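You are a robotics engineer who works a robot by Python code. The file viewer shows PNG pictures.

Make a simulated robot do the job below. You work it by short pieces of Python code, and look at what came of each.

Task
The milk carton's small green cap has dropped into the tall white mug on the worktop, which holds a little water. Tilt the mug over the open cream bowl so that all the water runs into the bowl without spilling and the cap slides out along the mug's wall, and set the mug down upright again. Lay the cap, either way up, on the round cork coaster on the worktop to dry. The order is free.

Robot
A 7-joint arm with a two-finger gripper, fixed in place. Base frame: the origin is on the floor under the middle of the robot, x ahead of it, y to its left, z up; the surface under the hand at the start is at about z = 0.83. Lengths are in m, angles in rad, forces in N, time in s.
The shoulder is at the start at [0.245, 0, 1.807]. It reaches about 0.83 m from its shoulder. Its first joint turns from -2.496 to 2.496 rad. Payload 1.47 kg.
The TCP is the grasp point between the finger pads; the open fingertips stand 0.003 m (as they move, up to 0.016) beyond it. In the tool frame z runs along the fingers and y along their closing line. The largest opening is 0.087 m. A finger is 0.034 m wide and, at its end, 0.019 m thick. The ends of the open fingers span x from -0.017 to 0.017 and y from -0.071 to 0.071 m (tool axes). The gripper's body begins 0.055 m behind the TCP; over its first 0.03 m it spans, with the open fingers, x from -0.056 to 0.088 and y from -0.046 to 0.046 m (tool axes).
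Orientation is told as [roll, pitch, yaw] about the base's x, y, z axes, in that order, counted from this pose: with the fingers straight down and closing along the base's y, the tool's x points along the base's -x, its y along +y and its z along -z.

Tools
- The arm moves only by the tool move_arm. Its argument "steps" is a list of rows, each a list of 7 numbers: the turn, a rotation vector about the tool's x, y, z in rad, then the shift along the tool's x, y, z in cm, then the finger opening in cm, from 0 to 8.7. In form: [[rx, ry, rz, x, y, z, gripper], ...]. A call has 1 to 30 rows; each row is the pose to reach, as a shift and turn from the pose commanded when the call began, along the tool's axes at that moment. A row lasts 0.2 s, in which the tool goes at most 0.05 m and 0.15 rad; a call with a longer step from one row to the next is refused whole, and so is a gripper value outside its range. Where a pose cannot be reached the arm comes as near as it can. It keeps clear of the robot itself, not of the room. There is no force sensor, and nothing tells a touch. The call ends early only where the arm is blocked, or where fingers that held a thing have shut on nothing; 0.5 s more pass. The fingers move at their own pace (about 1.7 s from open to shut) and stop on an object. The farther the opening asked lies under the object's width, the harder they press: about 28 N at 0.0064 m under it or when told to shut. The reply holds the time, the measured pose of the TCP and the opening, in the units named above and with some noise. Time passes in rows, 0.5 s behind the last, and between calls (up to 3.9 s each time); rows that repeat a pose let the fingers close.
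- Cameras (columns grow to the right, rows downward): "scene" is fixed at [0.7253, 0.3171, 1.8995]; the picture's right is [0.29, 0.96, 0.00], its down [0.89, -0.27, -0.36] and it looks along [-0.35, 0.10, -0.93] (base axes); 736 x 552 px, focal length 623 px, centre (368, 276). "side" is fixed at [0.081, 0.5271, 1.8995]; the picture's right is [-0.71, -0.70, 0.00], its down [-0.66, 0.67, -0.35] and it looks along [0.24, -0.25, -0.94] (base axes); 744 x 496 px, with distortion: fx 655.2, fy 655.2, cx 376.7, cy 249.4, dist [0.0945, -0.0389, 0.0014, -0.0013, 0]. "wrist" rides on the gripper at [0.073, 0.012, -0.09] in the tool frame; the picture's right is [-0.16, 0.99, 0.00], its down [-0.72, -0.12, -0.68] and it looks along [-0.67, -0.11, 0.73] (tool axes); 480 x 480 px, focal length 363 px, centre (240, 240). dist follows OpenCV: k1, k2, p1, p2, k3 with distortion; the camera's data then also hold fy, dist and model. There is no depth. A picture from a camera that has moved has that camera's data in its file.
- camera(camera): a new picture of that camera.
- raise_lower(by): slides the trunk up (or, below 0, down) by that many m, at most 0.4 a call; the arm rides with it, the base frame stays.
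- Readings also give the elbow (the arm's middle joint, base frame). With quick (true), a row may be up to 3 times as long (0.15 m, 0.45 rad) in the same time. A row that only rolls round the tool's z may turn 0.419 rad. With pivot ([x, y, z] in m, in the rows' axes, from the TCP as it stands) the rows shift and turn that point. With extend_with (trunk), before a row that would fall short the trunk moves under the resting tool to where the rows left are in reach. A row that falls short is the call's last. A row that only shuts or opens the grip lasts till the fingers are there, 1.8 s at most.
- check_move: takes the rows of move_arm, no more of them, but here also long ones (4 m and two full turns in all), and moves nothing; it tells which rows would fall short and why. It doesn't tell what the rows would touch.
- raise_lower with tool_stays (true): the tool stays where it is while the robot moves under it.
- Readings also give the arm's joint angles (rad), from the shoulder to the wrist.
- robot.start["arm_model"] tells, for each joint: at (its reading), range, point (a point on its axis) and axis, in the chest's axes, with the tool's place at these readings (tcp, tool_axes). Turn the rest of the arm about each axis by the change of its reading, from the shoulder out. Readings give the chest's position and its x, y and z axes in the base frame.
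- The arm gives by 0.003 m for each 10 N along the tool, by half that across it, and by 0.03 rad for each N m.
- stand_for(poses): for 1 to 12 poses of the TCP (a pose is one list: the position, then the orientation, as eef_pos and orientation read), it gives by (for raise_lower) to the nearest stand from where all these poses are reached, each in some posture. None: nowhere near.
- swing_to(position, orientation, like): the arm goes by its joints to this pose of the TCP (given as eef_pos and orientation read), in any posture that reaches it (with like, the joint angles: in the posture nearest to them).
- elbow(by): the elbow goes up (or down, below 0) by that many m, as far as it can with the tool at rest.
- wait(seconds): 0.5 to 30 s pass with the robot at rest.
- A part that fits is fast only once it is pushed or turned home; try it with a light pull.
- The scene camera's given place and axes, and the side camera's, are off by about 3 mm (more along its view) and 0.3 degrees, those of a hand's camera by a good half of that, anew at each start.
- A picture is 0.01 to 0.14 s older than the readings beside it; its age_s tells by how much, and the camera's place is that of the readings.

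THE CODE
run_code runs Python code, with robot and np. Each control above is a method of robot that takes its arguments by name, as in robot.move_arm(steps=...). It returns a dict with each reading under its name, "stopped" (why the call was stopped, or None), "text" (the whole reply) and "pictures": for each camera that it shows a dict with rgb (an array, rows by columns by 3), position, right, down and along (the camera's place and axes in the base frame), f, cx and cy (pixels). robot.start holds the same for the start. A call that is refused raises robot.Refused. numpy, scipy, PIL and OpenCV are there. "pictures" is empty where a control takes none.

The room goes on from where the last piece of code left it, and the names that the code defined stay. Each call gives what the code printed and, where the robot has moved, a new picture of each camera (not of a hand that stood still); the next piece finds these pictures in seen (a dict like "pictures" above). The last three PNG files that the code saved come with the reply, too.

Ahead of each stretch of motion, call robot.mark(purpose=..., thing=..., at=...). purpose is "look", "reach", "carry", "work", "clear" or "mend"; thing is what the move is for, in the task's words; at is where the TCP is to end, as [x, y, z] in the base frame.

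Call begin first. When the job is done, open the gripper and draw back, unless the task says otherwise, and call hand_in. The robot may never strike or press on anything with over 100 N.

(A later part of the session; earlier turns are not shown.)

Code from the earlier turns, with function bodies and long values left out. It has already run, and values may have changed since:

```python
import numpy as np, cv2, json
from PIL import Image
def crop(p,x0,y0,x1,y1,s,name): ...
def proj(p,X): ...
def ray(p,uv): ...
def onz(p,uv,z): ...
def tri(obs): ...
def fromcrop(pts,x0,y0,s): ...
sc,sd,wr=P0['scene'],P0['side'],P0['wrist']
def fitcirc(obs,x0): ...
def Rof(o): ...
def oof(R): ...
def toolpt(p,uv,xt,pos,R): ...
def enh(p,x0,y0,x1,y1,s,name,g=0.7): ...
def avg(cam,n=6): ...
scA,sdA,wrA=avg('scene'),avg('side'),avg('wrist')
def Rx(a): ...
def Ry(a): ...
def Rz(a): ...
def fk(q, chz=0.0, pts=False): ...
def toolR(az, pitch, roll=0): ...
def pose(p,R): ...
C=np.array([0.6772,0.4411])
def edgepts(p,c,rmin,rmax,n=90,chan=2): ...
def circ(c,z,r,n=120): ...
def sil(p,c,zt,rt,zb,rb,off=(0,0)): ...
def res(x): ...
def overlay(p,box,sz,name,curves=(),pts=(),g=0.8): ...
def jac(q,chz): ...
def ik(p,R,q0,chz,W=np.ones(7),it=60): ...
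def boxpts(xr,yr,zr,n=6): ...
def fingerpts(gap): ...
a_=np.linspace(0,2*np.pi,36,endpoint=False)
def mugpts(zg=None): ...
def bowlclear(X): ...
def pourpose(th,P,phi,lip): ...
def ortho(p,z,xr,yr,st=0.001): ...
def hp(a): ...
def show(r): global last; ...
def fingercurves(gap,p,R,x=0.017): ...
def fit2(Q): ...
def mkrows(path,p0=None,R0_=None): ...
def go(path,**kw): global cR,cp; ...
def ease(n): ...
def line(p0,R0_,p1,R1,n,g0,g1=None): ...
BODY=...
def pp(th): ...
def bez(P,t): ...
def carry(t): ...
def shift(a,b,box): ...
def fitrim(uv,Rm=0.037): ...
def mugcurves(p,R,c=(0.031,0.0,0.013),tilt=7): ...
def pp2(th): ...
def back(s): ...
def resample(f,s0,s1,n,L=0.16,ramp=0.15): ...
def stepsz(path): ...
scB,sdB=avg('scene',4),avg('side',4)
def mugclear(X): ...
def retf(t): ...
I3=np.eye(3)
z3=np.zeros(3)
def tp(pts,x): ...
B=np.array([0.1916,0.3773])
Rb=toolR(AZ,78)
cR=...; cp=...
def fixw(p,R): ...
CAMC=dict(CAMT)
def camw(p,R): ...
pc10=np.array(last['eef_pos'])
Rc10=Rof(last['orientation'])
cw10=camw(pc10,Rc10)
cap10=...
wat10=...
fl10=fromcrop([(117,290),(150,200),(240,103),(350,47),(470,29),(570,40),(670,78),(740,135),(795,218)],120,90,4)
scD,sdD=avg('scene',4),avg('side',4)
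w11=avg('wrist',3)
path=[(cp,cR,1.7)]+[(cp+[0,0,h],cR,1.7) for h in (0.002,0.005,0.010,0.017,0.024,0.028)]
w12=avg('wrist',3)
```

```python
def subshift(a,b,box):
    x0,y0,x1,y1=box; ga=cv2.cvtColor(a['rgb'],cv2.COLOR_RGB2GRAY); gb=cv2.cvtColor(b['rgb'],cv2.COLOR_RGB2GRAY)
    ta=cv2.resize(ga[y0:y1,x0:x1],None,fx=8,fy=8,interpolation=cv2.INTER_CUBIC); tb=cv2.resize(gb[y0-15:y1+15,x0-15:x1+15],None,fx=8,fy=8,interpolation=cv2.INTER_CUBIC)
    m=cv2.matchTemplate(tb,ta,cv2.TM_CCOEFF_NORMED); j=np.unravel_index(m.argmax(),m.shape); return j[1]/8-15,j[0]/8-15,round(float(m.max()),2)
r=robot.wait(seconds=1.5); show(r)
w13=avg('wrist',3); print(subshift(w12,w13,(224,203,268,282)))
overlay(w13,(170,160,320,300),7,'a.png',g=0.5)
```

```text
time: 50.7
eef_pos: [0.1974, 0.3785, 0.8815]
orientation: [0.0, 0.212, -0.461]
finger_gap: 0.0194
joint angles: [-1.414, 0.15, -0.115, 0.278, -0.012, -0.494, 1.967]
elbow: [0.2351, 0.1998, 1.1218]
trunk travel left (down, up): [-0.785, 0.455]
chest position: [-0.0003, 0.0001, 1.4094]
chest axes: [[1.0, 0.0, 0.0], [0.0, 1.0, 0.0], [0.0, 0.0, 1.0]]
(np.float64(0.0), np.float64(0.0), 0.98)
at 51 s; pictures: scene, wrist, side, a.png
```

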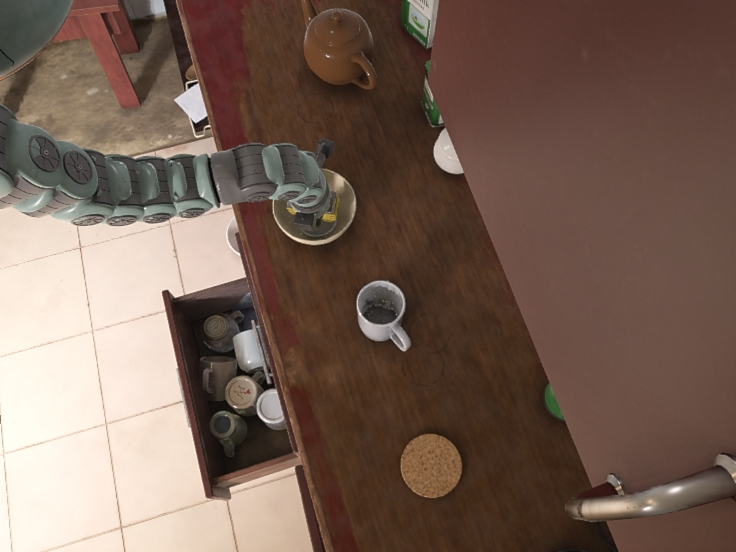

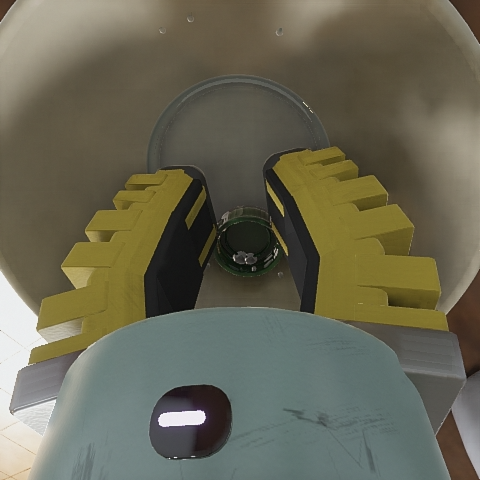

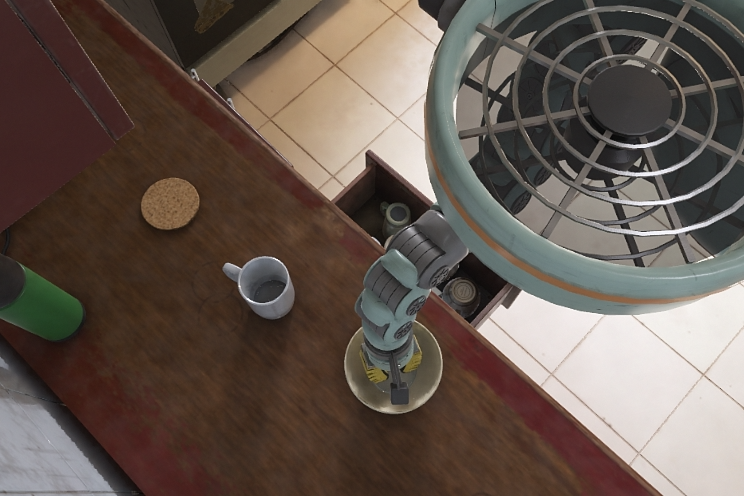

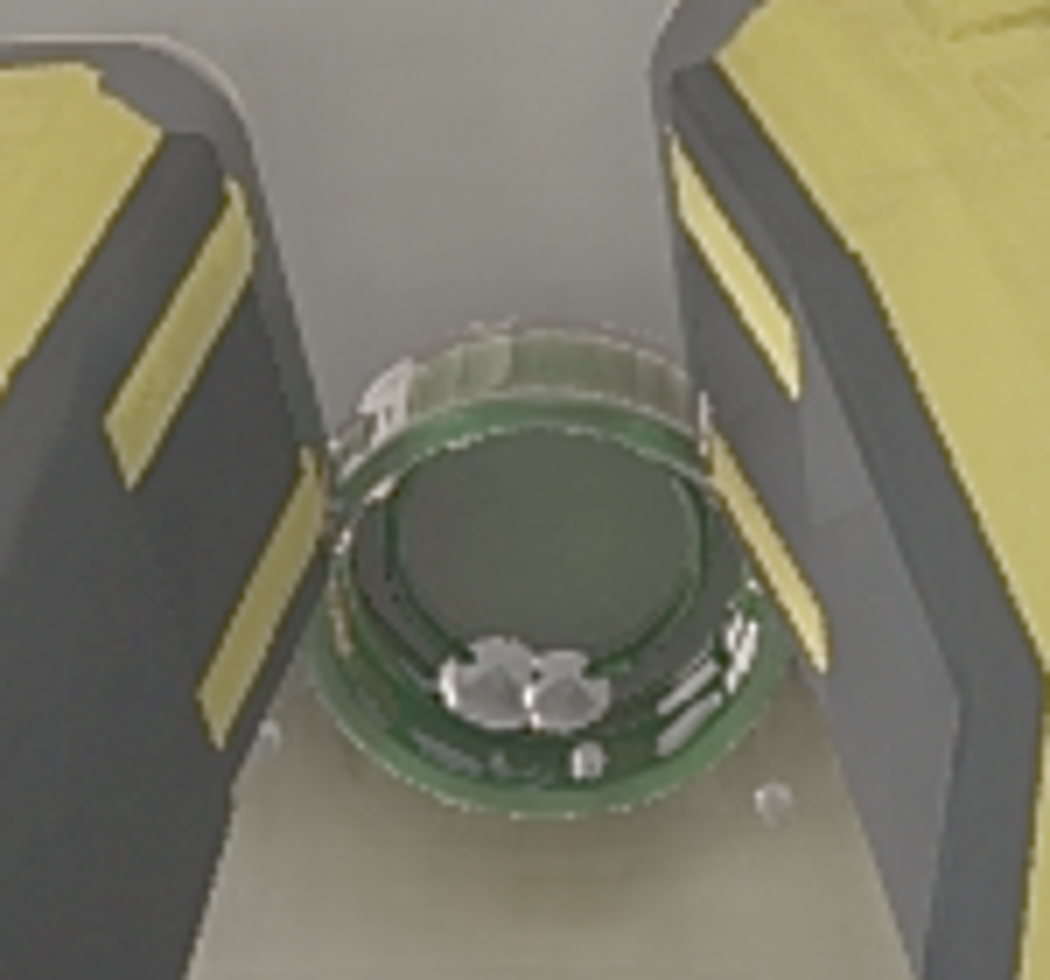

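```python
CAPT=np.array([-0.0187,0.0,0.0069]); nT=Rb.T@np.array([0,0,1.])   # cap rim centre and its axis in the tool frame
t1=np.cross([0,1,0],nT)
CAPP=np.vstack([CAPT-h*nT+rr_*(np.outer(np.cos(a_),t1)+np.outer(np.sin(a_),[0,1,0])) for h,rr_ in ((0,0.0134),(0.012,0.013))])
rad=(C-[0.245,0]); rad/=np.linalg.norm(rad)
def placepose(Az,lean,short,gap=0.0):
    R=toolR(Az,90-lean); X=CAPP@R.T; c=X.mean(0)
    return np.r_[C-short*rad-c[:2],0.834+gap-X[:,2].min()],R
for lean in (32,35,38):
  for short in (0.004,0.014):
    for chz_ in (1.03,1.07,1.11):
        p,R=placepose(62,lean,short); q,e=ik(p,R,[-0.78,0.48,0,0.03,0.2,-0.33,2.85],chz_)
        print(lean,short,chz_,p,q,round(e,4))
```

```text
32 0.004 1.03 [0.6792 0.4472 0.8655] [-0.7272  0.6458 -0.0033 -0.1158  0.1966 -0.3378  2.7402] 0.0113
32 0.004 1.07 [0.6792 0.4472 0.8655] [-0.7519  0.5627  0.0145  0.0075  0.1881 -0.3984  2.7633] 0.0107
32 0.004 1.11 [0.6792 0.4472 0.8655] [-0.7458  0.4891  0.0113  0.0808  0.1775 -0.4218  2.7806] 0.011
32 0.014 1.03 [0.6722 0.4401 0.8655] [-0.7451  0.5754  0.0116  0.0354  0.1896 -0.4477  2.7876] 0.0
32 0.014 1.07 [0.6722 0.4401 0.8655] [-0.7421  0.5271  0.0096  0.0663  0.1932 -0.4406  2.7851] 0.0
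32 0.014 1.11 [0.6722 0.4401 0.8655] [-0.7364  0.5069  0.0051  0.0511  0.1997 -0.4007  2.7637] 0.0
35 0.004 1.03 [0.6786 0.4462 0.8665] [-0.7338  0.5698  0.0083  0.0367  0.2129 -0.4279  2.7761] 0.0
35 0.004 1.07 [0.6786 0.4462 0.8665] [-0.7289  0.5255  0.0048  0.0611  0.2162 -0.4162  2.7707] 0.0
35 0.004 1.11 [0.6786 0.4462 0.8665] [-0.7233  0.5103  0.0003  0.0379  0.2269 -0.3709  2.7413] 0.0
35 0.014 1.03 [0.6716 0.4391 0.8665] [-0.7402  0.5144  0.0154  0.129   0.2119 -0.4944  2.8134] 0.0
35 0.014 1.07 [0.6716 0.4391 0.8665] [-0.7369  0.4786  0.0128  0.1385  0.2148 -0.4715  2.8015] 0.0
35 0.014 1.11 [0.6716 0.4391 0.8665] [-0.7301  0.455   0.0072  0.1281  0.217  -0.4346  2.7809] 0.0
38 0.004 1.03 [0.6781 0.4452 0.8674] [-0.7289  0.5109  0.0118  0.126   0.2321 -0.4708  2.8027] 0.0
38 0.004 1.07 [0.6781 0.4452 0.8674] [-0.7249  0.4769  0.0085  0.1326  0.2353 -0.4461  2.7879] 0.0
38 0.004 1.11 [0.6781 0.4452 0.8674] [-0.7168  0.4554  0.002   0.1189  0.2394 -0.4071  2.7627] 0.0
38 0.014 1.03 [0.6711 0.438  0.8674] [-0.7302  0.4799  0.0154  0.178   0.2354 -0.5085  2.8261] 0.0
38 0.014 1.07 [0.6711 0.438  0.8674] [-0.7275  0.4466  0.0129  0.1826  0.237  -0.4817  2.8101] 0.0
38 0.014 1.11 [0.6711 0.438  0.8674] [-0.7232  0.4225  0.0088  0.172   0.239  -0.4444  2.7861] 0.0
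at 51 s; pictures: none, as the robot has not moved
```

```python
chzP=1.12; dropP=1.41-chzP
ppl,Rpl=placepose(62,34,0.011); phv=ppl+[0,0,0.02]
qpl,e=ik(ppl,Rpl,[-0.74,0.46,0,0.1,0.2,-0.4,2.78],chzP); print(ppl,qpl,e)
qhv,e=ik(phv,Rpl,qpl,chzP); print(qhv,e)
qn=np.array(last['joint angles']); qn,_=ik(cp,cR,qn,1.41)
qu1,_=ik(cp+[0,0,0.08],cR,qn,1.41); qu2,e=ik(cp+[0.04,0.03,0.17],toolR(135,74),qu1,1.41); print(qu1,qu2,e)
def cf(t): return fk(bez([qn,qu1,qu2,qhv],t),1.41)
path=[(p,R,1.7) for p,R in resample(cf,0,1,26,ramp=0.25)]
for p,R,g in path[1::2]:
    H=np.vstack([fingerpts(0.035),BODY,CAPP])@R.T+p; print(p,round(np.degrees(np.arccos((R@nT)[2]))),round(bowlclear(H),3),round(mugclear(H),3),H[:,2].max().round(3))
print(stepsz(path)); print(fk(qhv,1.41,True)[2][6:])
print(robot.check_move(steps=mkrows(path))['text'])
print(robot.stand_for(poses=[pose(ppl,Rpl),pose(phv,Rpl)])['text'])
```

```text
[0.6739 0.4415 0.8662] [-0.7268  0.4807  0.0019  0.0768  0.2134 -0.398   2.7605] 4.504316563758744e-07
[-0.7304  0.4867  0.0048  0.0911  0.2095 -0.4226  2.7753] 3.6579676141946094e-07
[-1.4566  0.1321 -0.1312  0.4025 -0.0558 -0.6426  1.9877] [-1.3333  0.1721 -0.2039  0.4633 -0.1794 -0.6807  2.1738] 0.06053784397762729
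[0.1963 0.3811 0.8932] 0 0.017 0.13 1.058
[0.1998 0.3906 0.9238] 1 0.02 0.131 1.089
[0.2172 0.4127 0.967 ] 4 0.046 0.132 1.132
[0.2551 0.4453 1.0086] 7 0.084 0.112 1.173
[0.3037 0.4745 1.0401] 10 0.126 0.099 1.204
[0.3593 0.4957 1.0662] 12 0.173 0.106 1.229
[0.4191 0.507  1.0891] 14 0.224 0.126 1.251
[0.4805 0.5079 1.1101] 16 0.278 0.152 1.271
[0.5412 0.4988 1.1301] 18 0.331 0.186 1.289
[0.5995 0.4804 1.1496] 19 0.384 0.224 1.307
[0.6419 0.4606 1.1644] 21 0.424 0.258 1.321
[0.6661 0.4466 1.1732] 22 0.447 0.28 1.329
[0.6739 0.4415 1.1762] 22 0.455 0.287 1.331
(np.float64(0.03269483144763556), 0.09408478338877557)
[[0.4305 0.1646 1.3255]
 [0.4657 0.1955 1.3289]
 [0.5005 0.2262 1.3365]
 [0.5347 0.2562 1.3483]
 [0.5696 0.2869 1.3604]
 [0.6017 0.3204 1.3529]
 [0.626  0.3515 1.3274]
 [0.6418 0.3811 1.2776]
 [0.6739 0.4415 1.1762]]
every row is in reach
by: -0.4
at 51 s; pictures: scene, wrist, side
```

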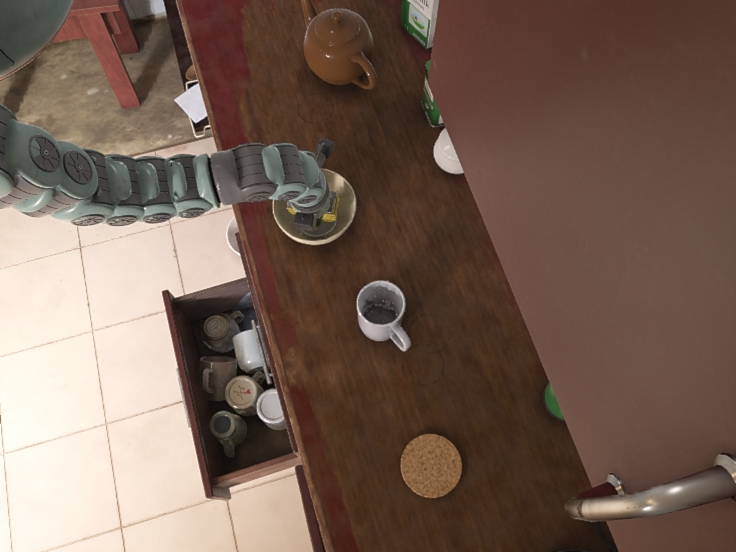

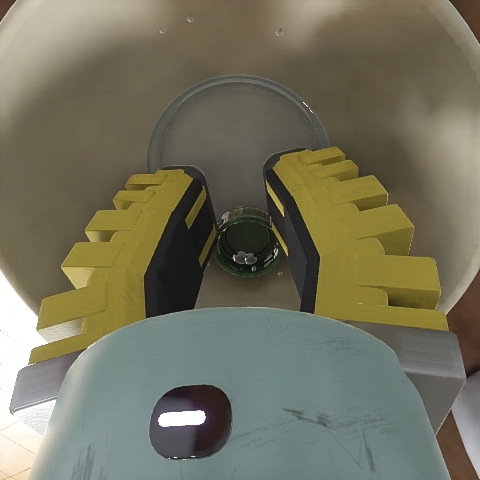

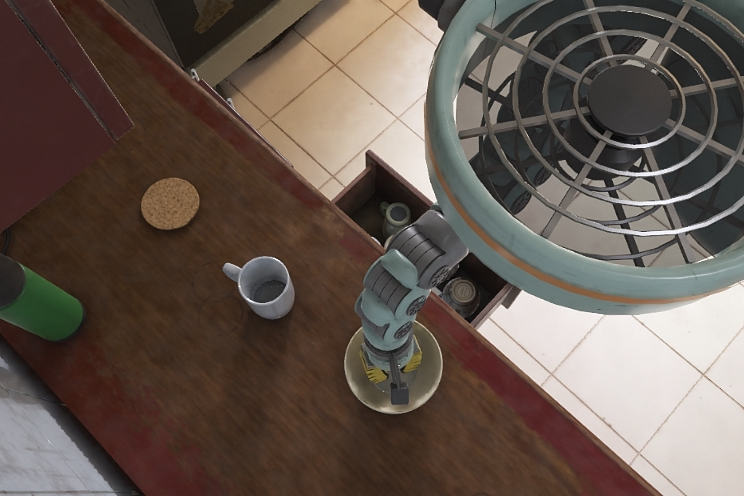

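```python
c=robot.check_move(steps=mkrows(path+[(path[-1][0]-[0,0,0.028],Rpl,1.7)])); print(c['text'])
if 'every row' in c['text']:
    robot.mark(purpose='carry',thing='small green cap',at=[float(v) for v in ppl])
    r=go(path)
    w=robot.camera(camera='wrist')['pictures']['wrist']; sh=subshift(w13,w,(224,203,268,282)); print(sh)
    Image.fromarray(w['rgb']).save('a.png')
    if r['stopped'] is None and np.linalg.norm(np.array(r['eef_pos'])-cp)<0.006 and r['finger_gap']>0.019:
        dz=float(phv[2]-cp[2]); r=robot.raise_lower(by=dz); show(r); cp=cp+[0,0,dz]
```

```text
every row is in reach
time: 56.3
eef_pos: [0.6737, 0.4413, 1.1761]
orientation: [-0.001, 0.593, -2.057]
finger_gap: 0.0194
joint angles: [-0.866, 0.494, 0.099, 0.08, 0.255, -0.421, 2.721]
elbow: [0.4953, 0.2291, 1.336]
joints allow a turn about the tool's z of: [0.349, -5.76]
trunk travel left (down, up): [-0.785, 0.455]
chest position: [0.0013, -0.0003, 1.4087]
chest axes: [[1.0, 0.0, 0.0], [0.0, 1.0, 0.0], [0.0, 0.0, 1.0]]
err [-0.0002 -0.0002 -0.0001] [0.     0.0009 0.003 ] stopped None
(np.float64(0.375), np.float64(-0.25), 0.57)
time: 60.1
eef_pos: [0.6749, 0.4417, 0.8856]
orientation: [0.0, 0.59, -2.06]
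finger_gap: 0.0182
joint angles: [-0.843, 0.497, 0.084, 0.075, 0.246, -0.417, 2.726]
elbow: [0.4951, 0.2343, 1.0506]
trunk travel left (down, up): [-0.495, 0.745]
chest position: [-0.0001, -0.0, 1.1187]
chest axes: [[1.0, 0.0, 0.0001], [0.0, 1.0, 0.0], [-0.0001, 0.0, 1.0]]
at 60 s; pictures: scene, wrist, side, a.png
```

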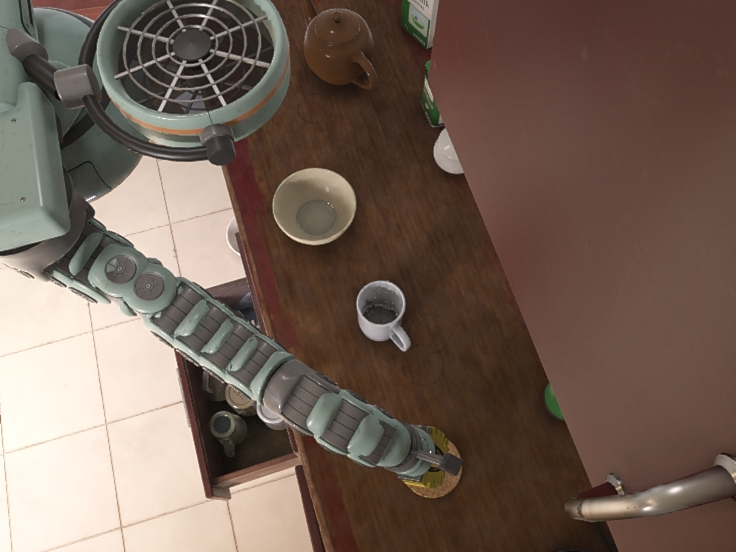

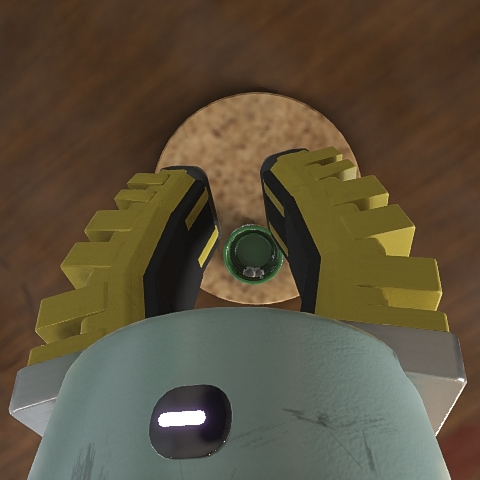

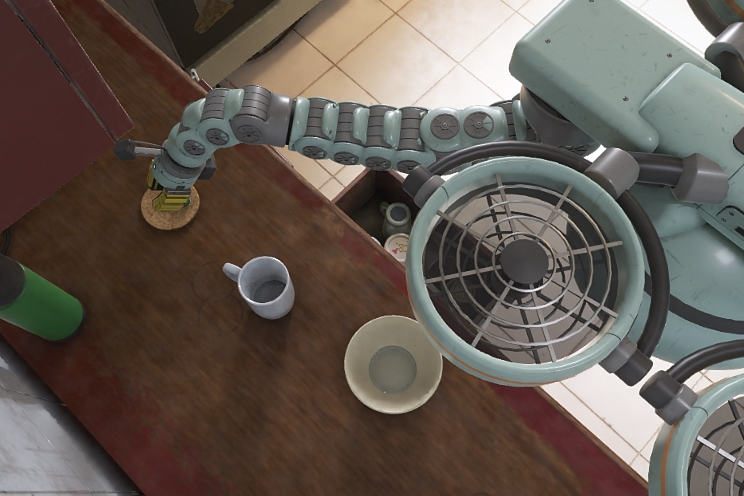

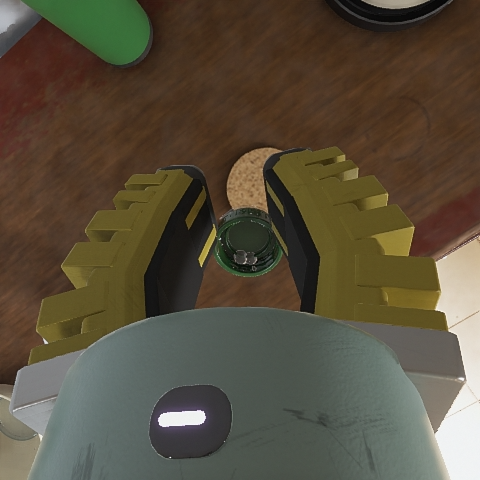

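```python
w14=avg('wrist',3); pc14=np.array(last['eef_pos']); Rc14=Rof(last['orientation']); cw14=camw(pc14,Rc14); cw14['rgb']=w14['rgb']
print(subshift(seen['wrist'],w14,(230,228,275,285)))
overlay(cw14,(140,80,380,320),4,'a.png',[circ(C,0.834,0.052)],g=0.7)
overlay(cw14,(205,205,305,305),10,'b.png',g=0.6)
print('held cap would be at',pc14+Rc14@CAPP.mean(0))
```

```text
(np.float64(0.0), np.float64(0.0), 0.99)
held cap would be at [0.6704 0.4333 0.8639]
at 60 s; pictures: a.png, b.png
```

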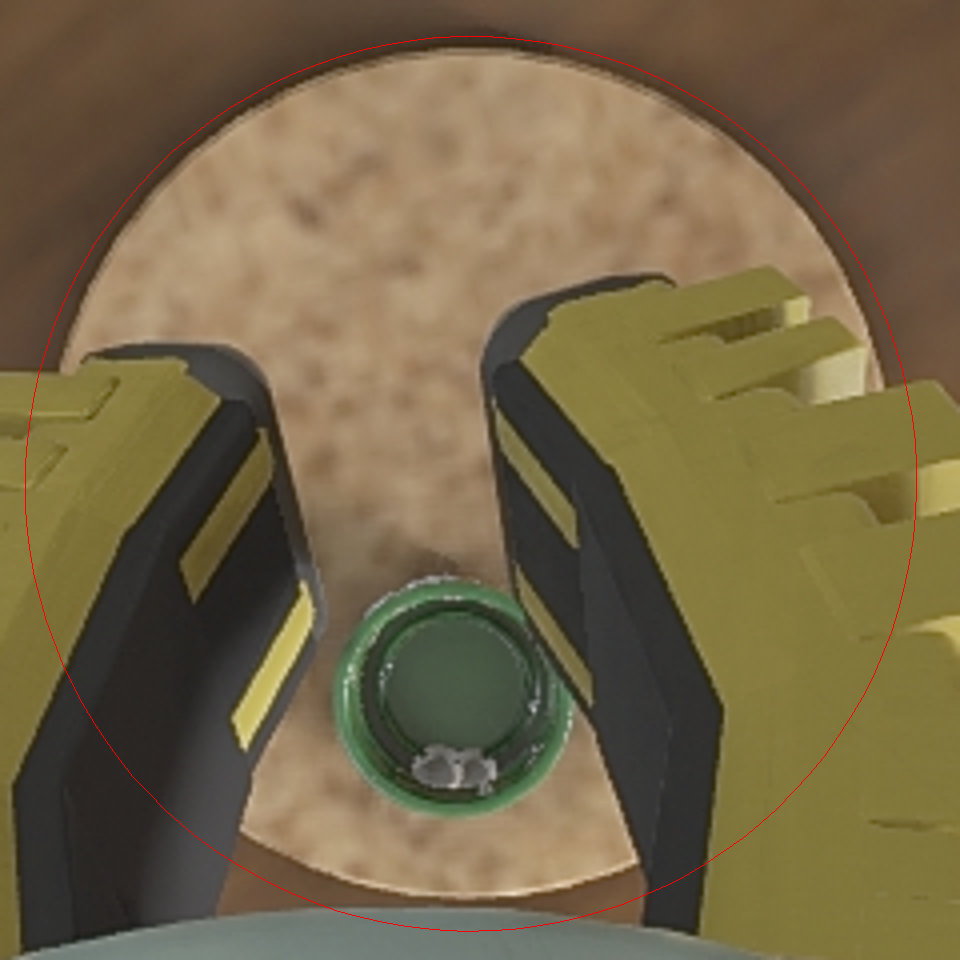

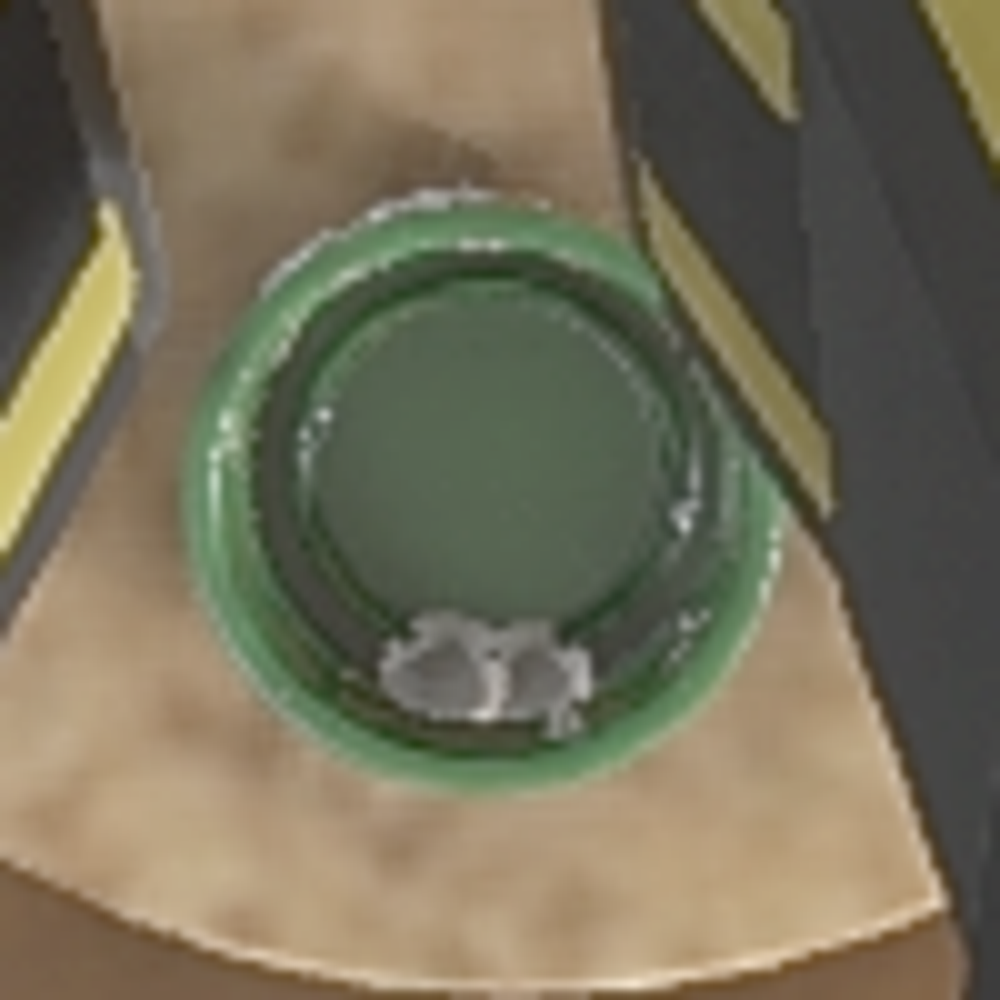

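```python
cap14=fromcrop([(182,497),(225,340),(335,235),(482,197),(625,235),(785,520),(745,650),(635,757),(482,797),(330,755),(222,648)],205,205,10)
co14=fromcrop([(60,370),(120,240),(250,112),(380,57),(470,47),(600,67),(730,135),(830,250),(886,390),(240,830),(340,878),(470,898),(560,888),(638,862)],140,80,4)
for z in (0.830,0.832,0.834,0.836):
    a=fit2(onz(cw14,cap14,z+0.012)); b=fit2(onz(cw14,co14,z)); print(z,a,b,np.linalg.norm(a[:2]-b[:2]))
print(fit2(onz(sc,fromcrop([(84,400),(395,86),(703,410),(395,732)],392,425,10),0.834)))
```

```text
0.83 [0.6645 0.4236 0.0138] [0.6779 0.4421 0.0504] 0.022817949401698876
0.832 [0.6648 0.4239 0.0137] [0.678  0.4422 0.0499] 0.022526941222171238
0.834 [0.6651 0.4242 0.0135] [0.6782 0.4422 0.0493] 0.02223593518722292
0.836 [0.6655 0.4245 0.0133] [0.6783 0.4422 0.0487] 0.02194493138221449
[0.6769 0.4401 0.0508]
at 60 s; pictures: none, as the robot has not moved
```

```python
pend=cp+np.r_[-0.035*rad,0.12]; Rend=toolR(62,90-42)
path=[(p,R,g) for (p,R,_),g in zip(line(cp,cR,pend,Rend,10,8.7),[2.5,3.5,4.5,5.5,6.5,7.5,8.7,8.7,8.7,8.7])]
c=robot.check_move(steps=mkrows(path)); print(c['text'])
q,e=ik(pend,Rend,last['joint angles'],1.119); print(q,e,fk(q,1.119,True)[2][:,2].min())
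if 'every row' in c['text']:
    robot.mark(purpose='clear',thing='small green cap',at=[float(v) for v in pend])
    r=go(path)
    scE,sdE=avg('scene',4),avg('side',4)
    overlay(scE,(255,150,500,510),3,'a.png',g=0.7);overlay(sdE,(125,160,455,425),3,'b.png',g=0.7)
    def tile(p,x,y,n=70): return np.array(Image.fromarray((255*(p['rgb'][y:y+n,x:x+n]/255.)**0.7).astype(np.uint8)).resize((500,500),Image.BICUBIC))
    Image.fromarray(np.vstack([np.hstack([tile(scE,348,275),tile(sdE,228,252)]),np.hstack([tile(sdB,358,333),tile(sdE,358,333)])])).save('c.png')
```

```text
every row is in reach
[-0.8421  0.4427  0.1316  0.2936  0.3841 -0.6029  2.896 ] 5.776154910287849e-07 1.0061733041019876
time: 62.4
eef_pos: [0.6487, 0.4166, 1.0059]
orientation: [-0.004, 0.725, -2.065]
finger_gap: 0.0868
joint angles: [-0.827, 0.445, 0.119, 0.293, 0.372, -0.606, 2.901]
elbow: [0.494, 0.2048, 1.0593]
joints allow a turn about the tool's z of: [0.524, -5.934]
trunk travel left (down, up): [-0.495, 0.745]
chest position: [0.0, 0.0001, 1.1188]
chest axes: [[1.0, 0.0, 0.0001], [0.0, 1.0, 0.0001], [-0.0001, -0.0001, 1.0]]
err [-0.0007  0.0001 -0.0003] [-0.0057  0.0064 -0.0028] stopped None
at 62 s; pictures: scene, wrist, side, a.png, b.png, c.png
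```

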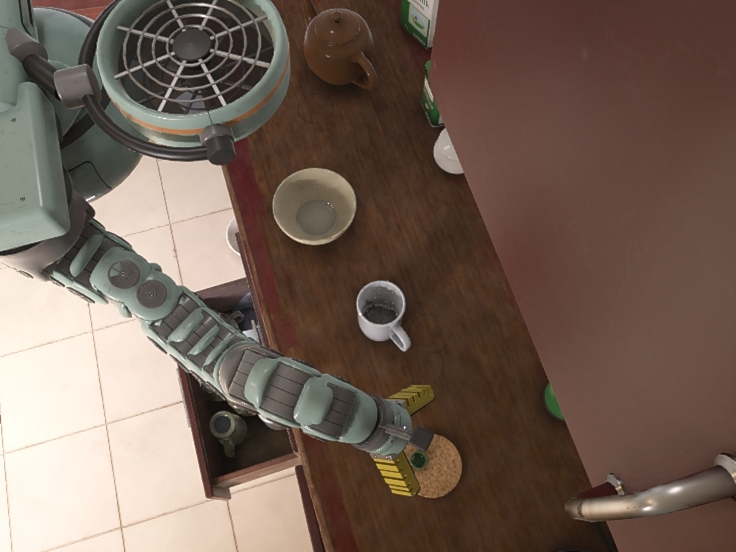

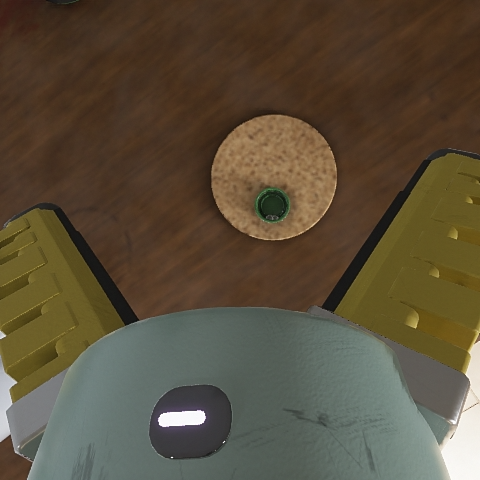

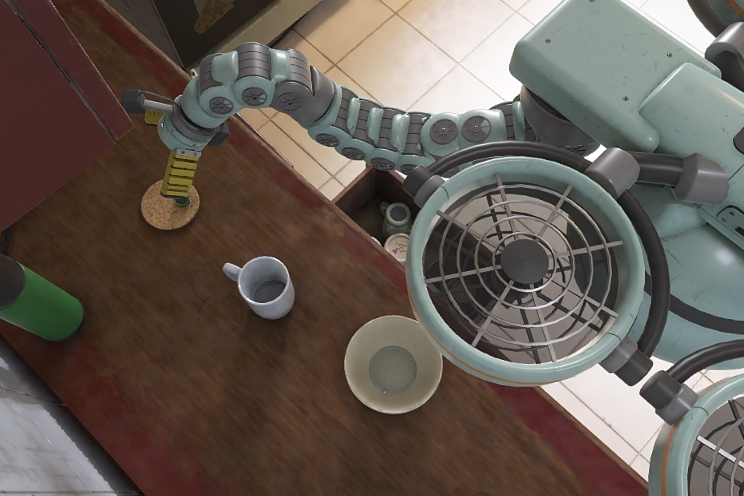

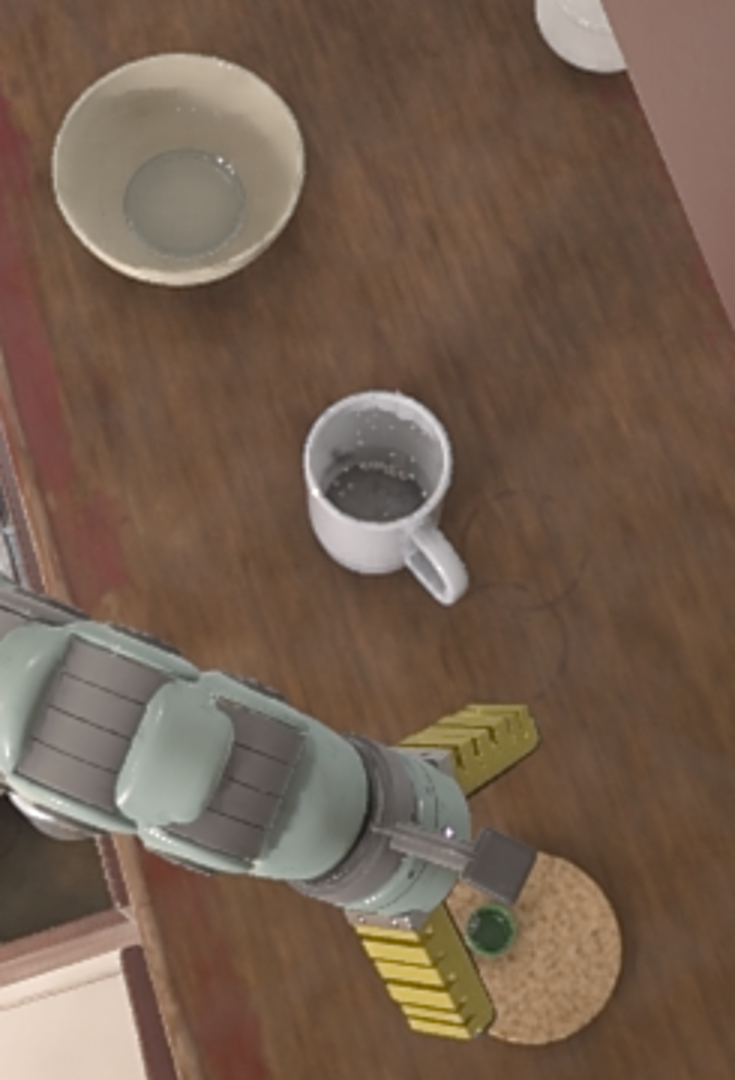

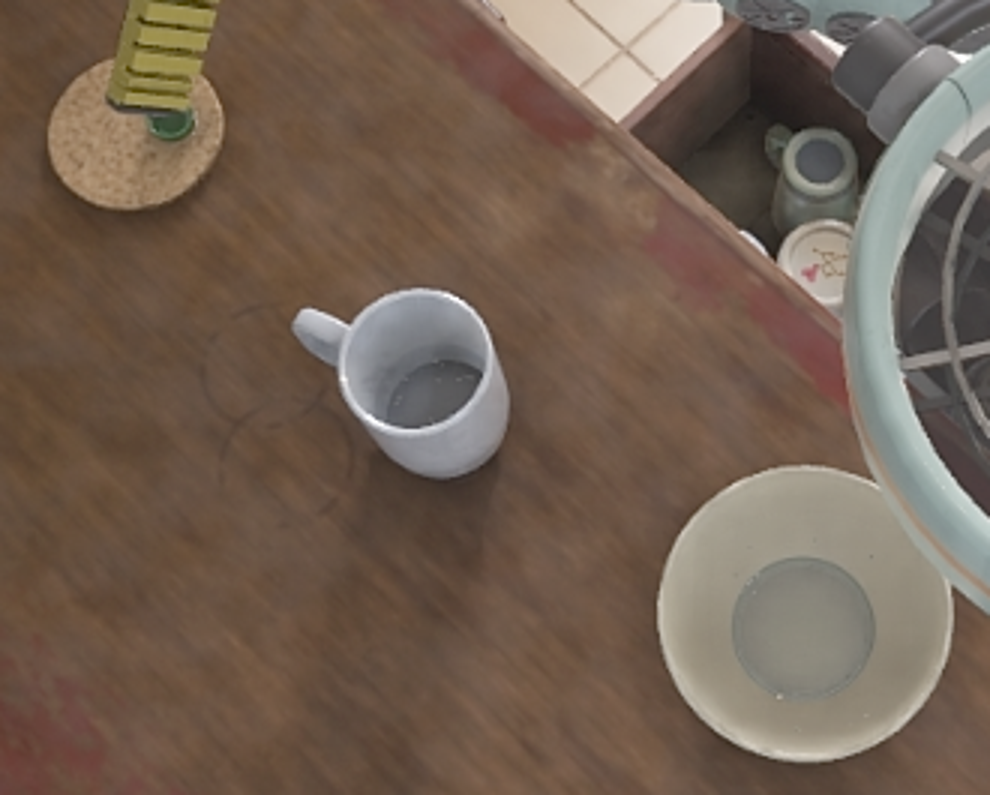

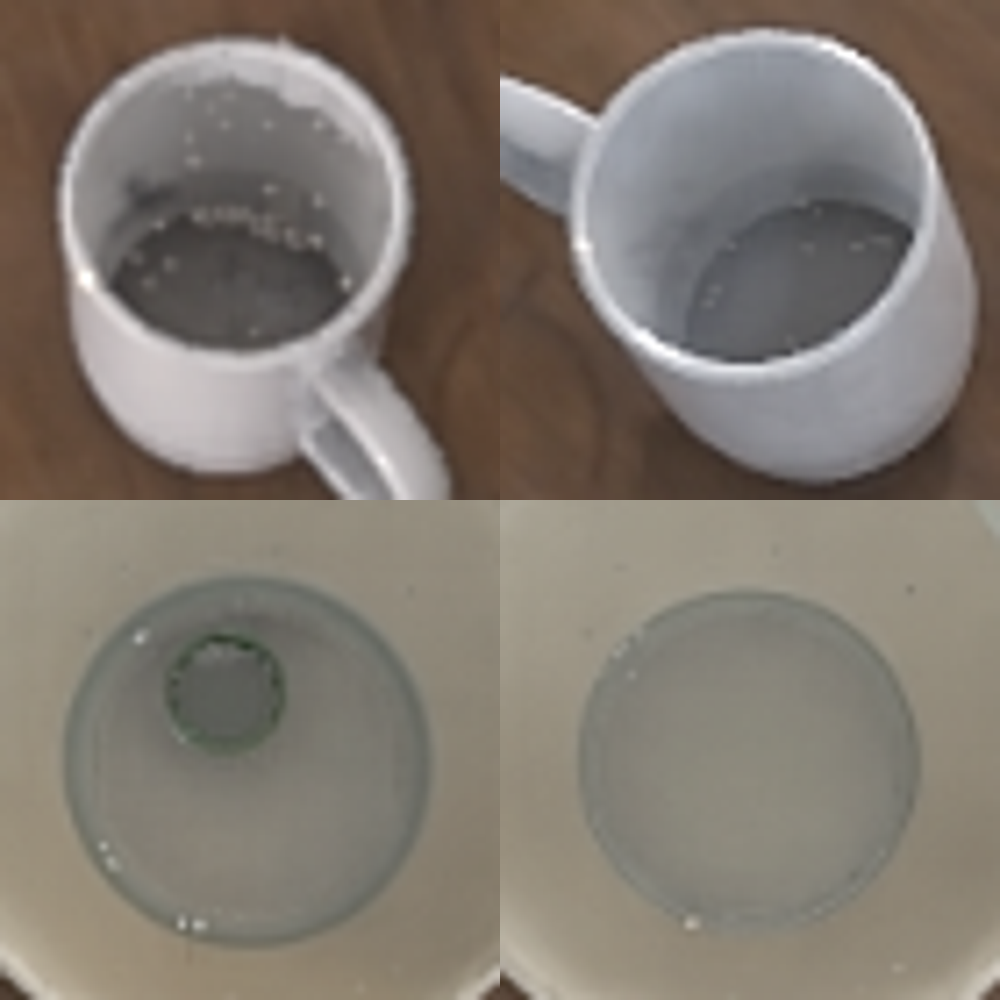

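```python
def t2(p,box,s,lo,hi):
    x0,y0,x1,y1=box; a=np.clip((p['rgb'][y0:y1,x0:x1].astype(float)-lo)/(hi-lo),0,1)*255
    return np.array(Image.fromarray(a.astype(np.uint8)).resize(((x1-x0)*s,(y1-y0)*s),Image.BICUBIC))
Image.fromarray(np.vstack([t2(w12,(125,55,350,175),5,20,130),t2(w13,(125,55,350,175),5,20,130)])).save('a.png')
Image.fromarray(np.hstack([t2(scA,(235,140,475,440),3,0,130),t2(scE,(235,140,475,440),3,0,130)])).save('b.png')
Image.fromarray(np.vstack([t2(sdA,(130,190,490,440),3,0,110),t2(sdE,(130,190,490,440),3,0,110)])).save('c.png')
```

```text
at 62 s; pictures: a.png, b.png, c.png
```

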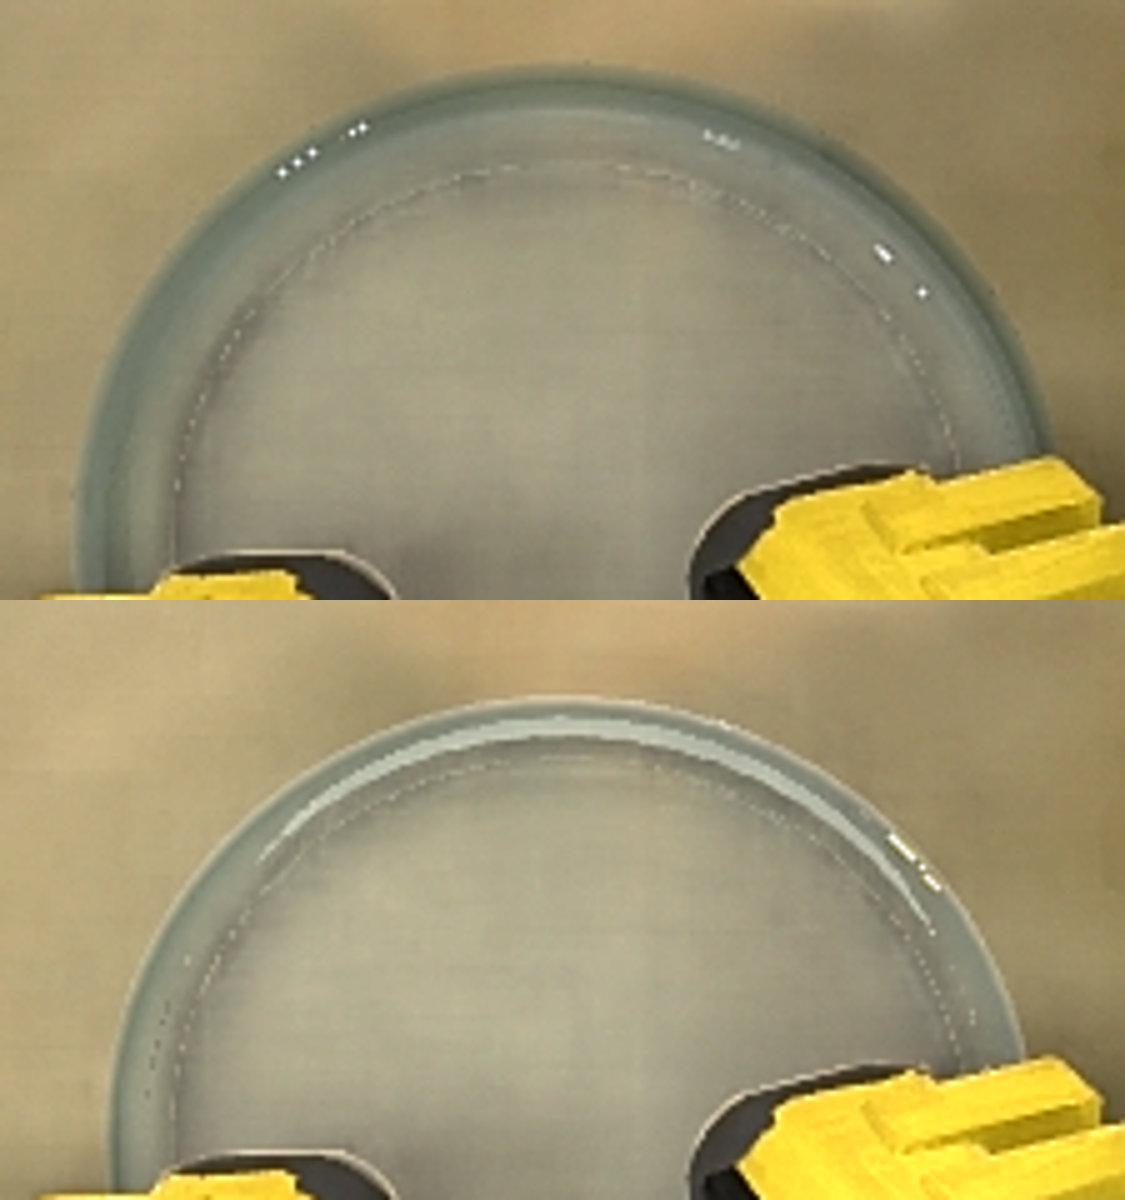

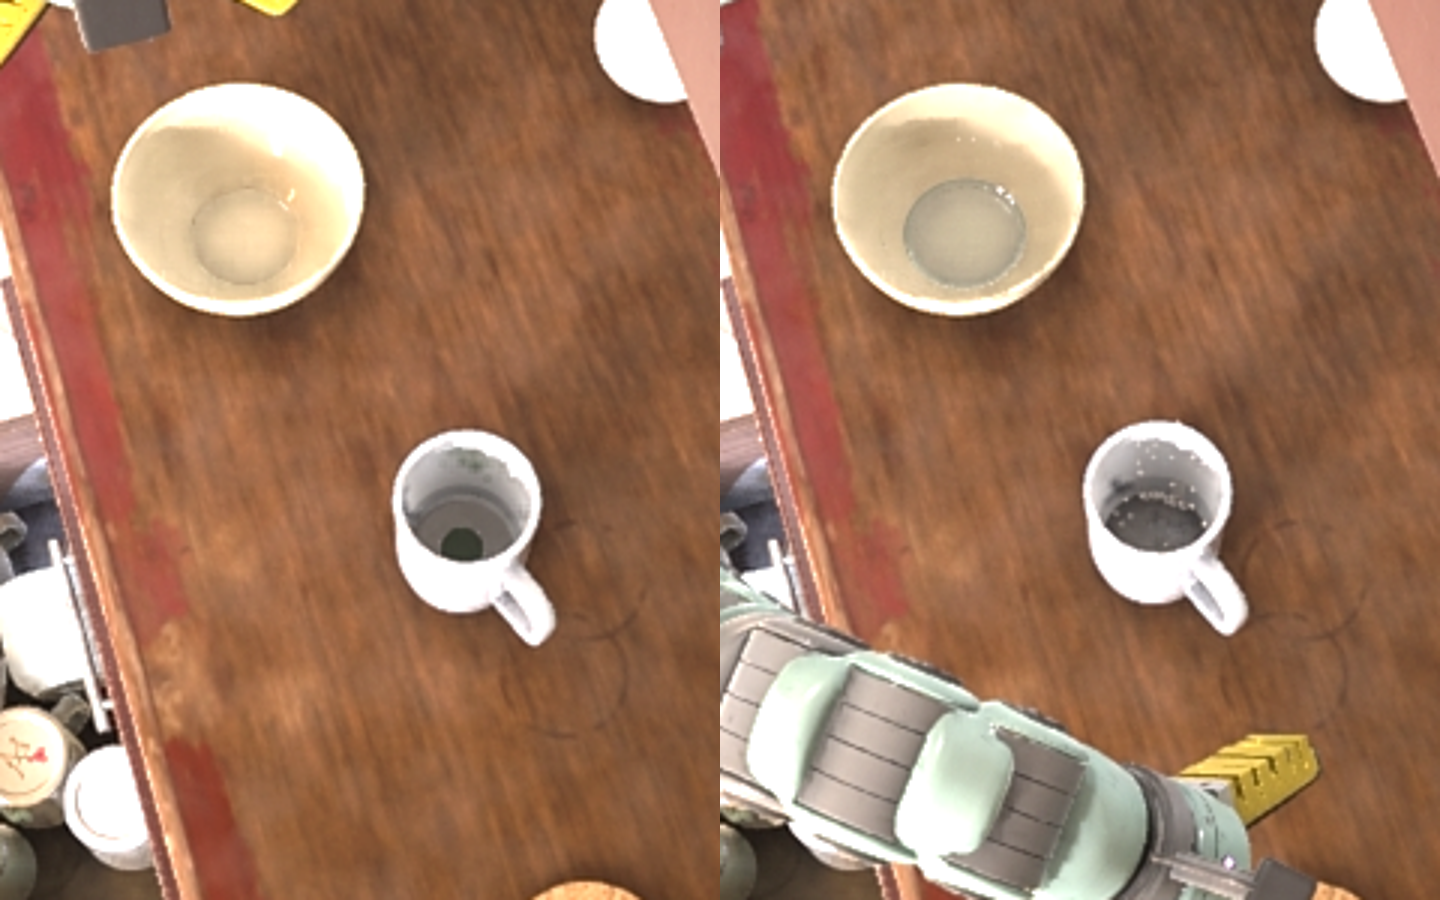

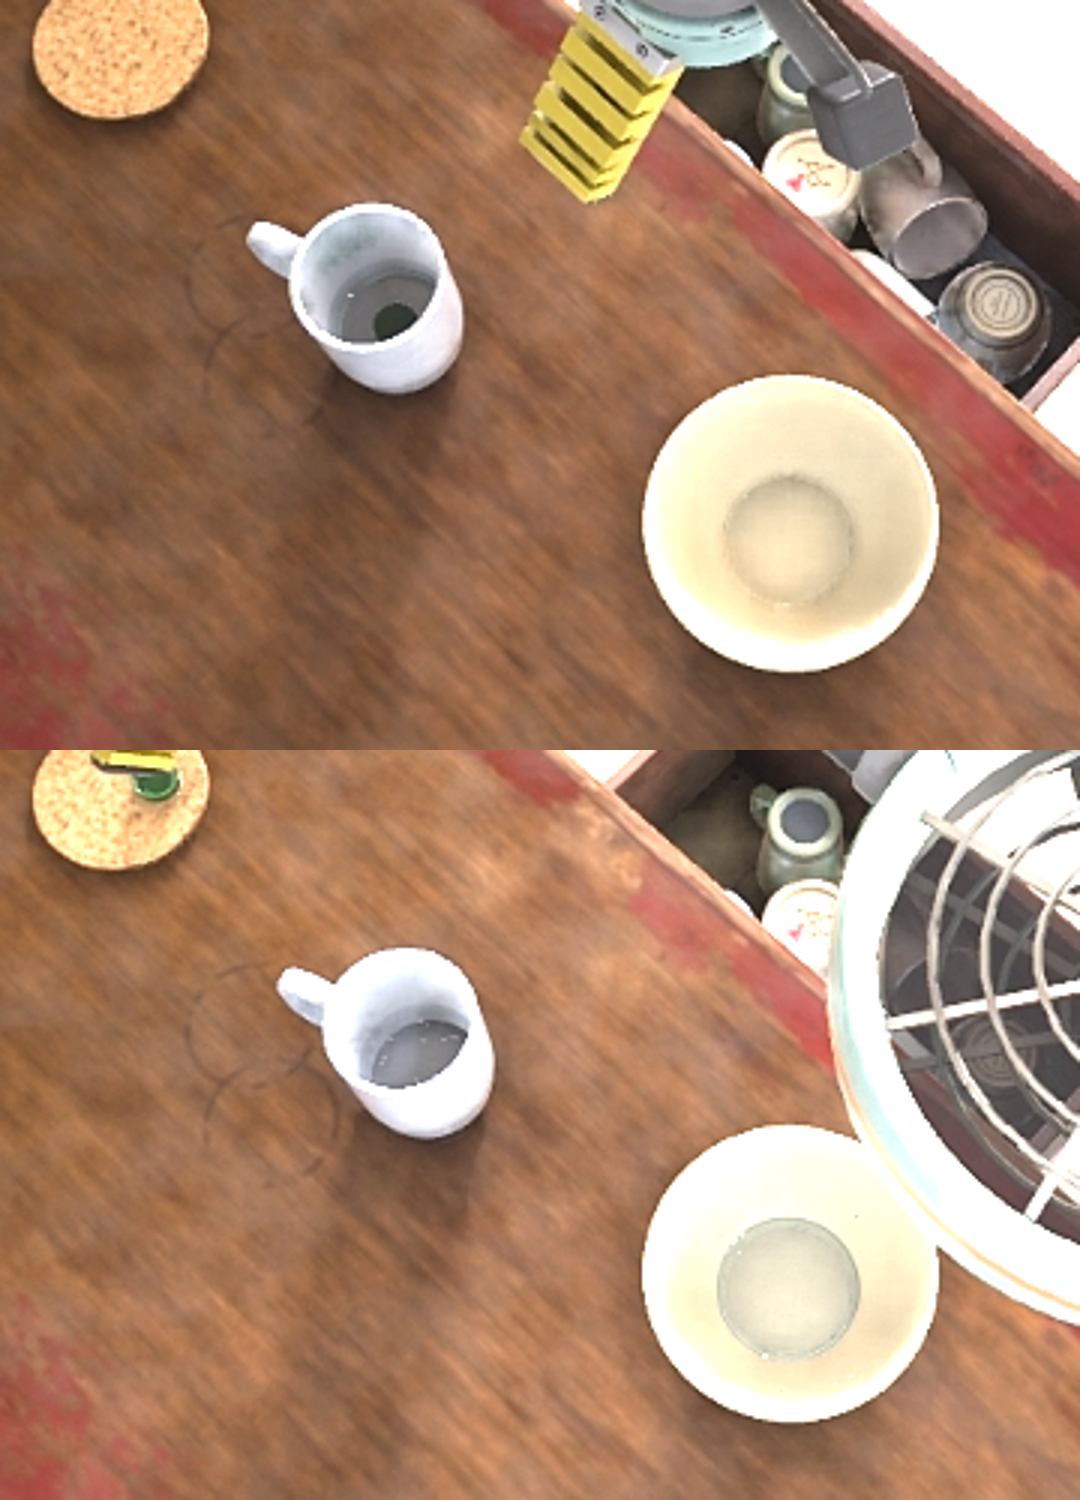

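Request:
hand_in()

```text
Handed in.
```

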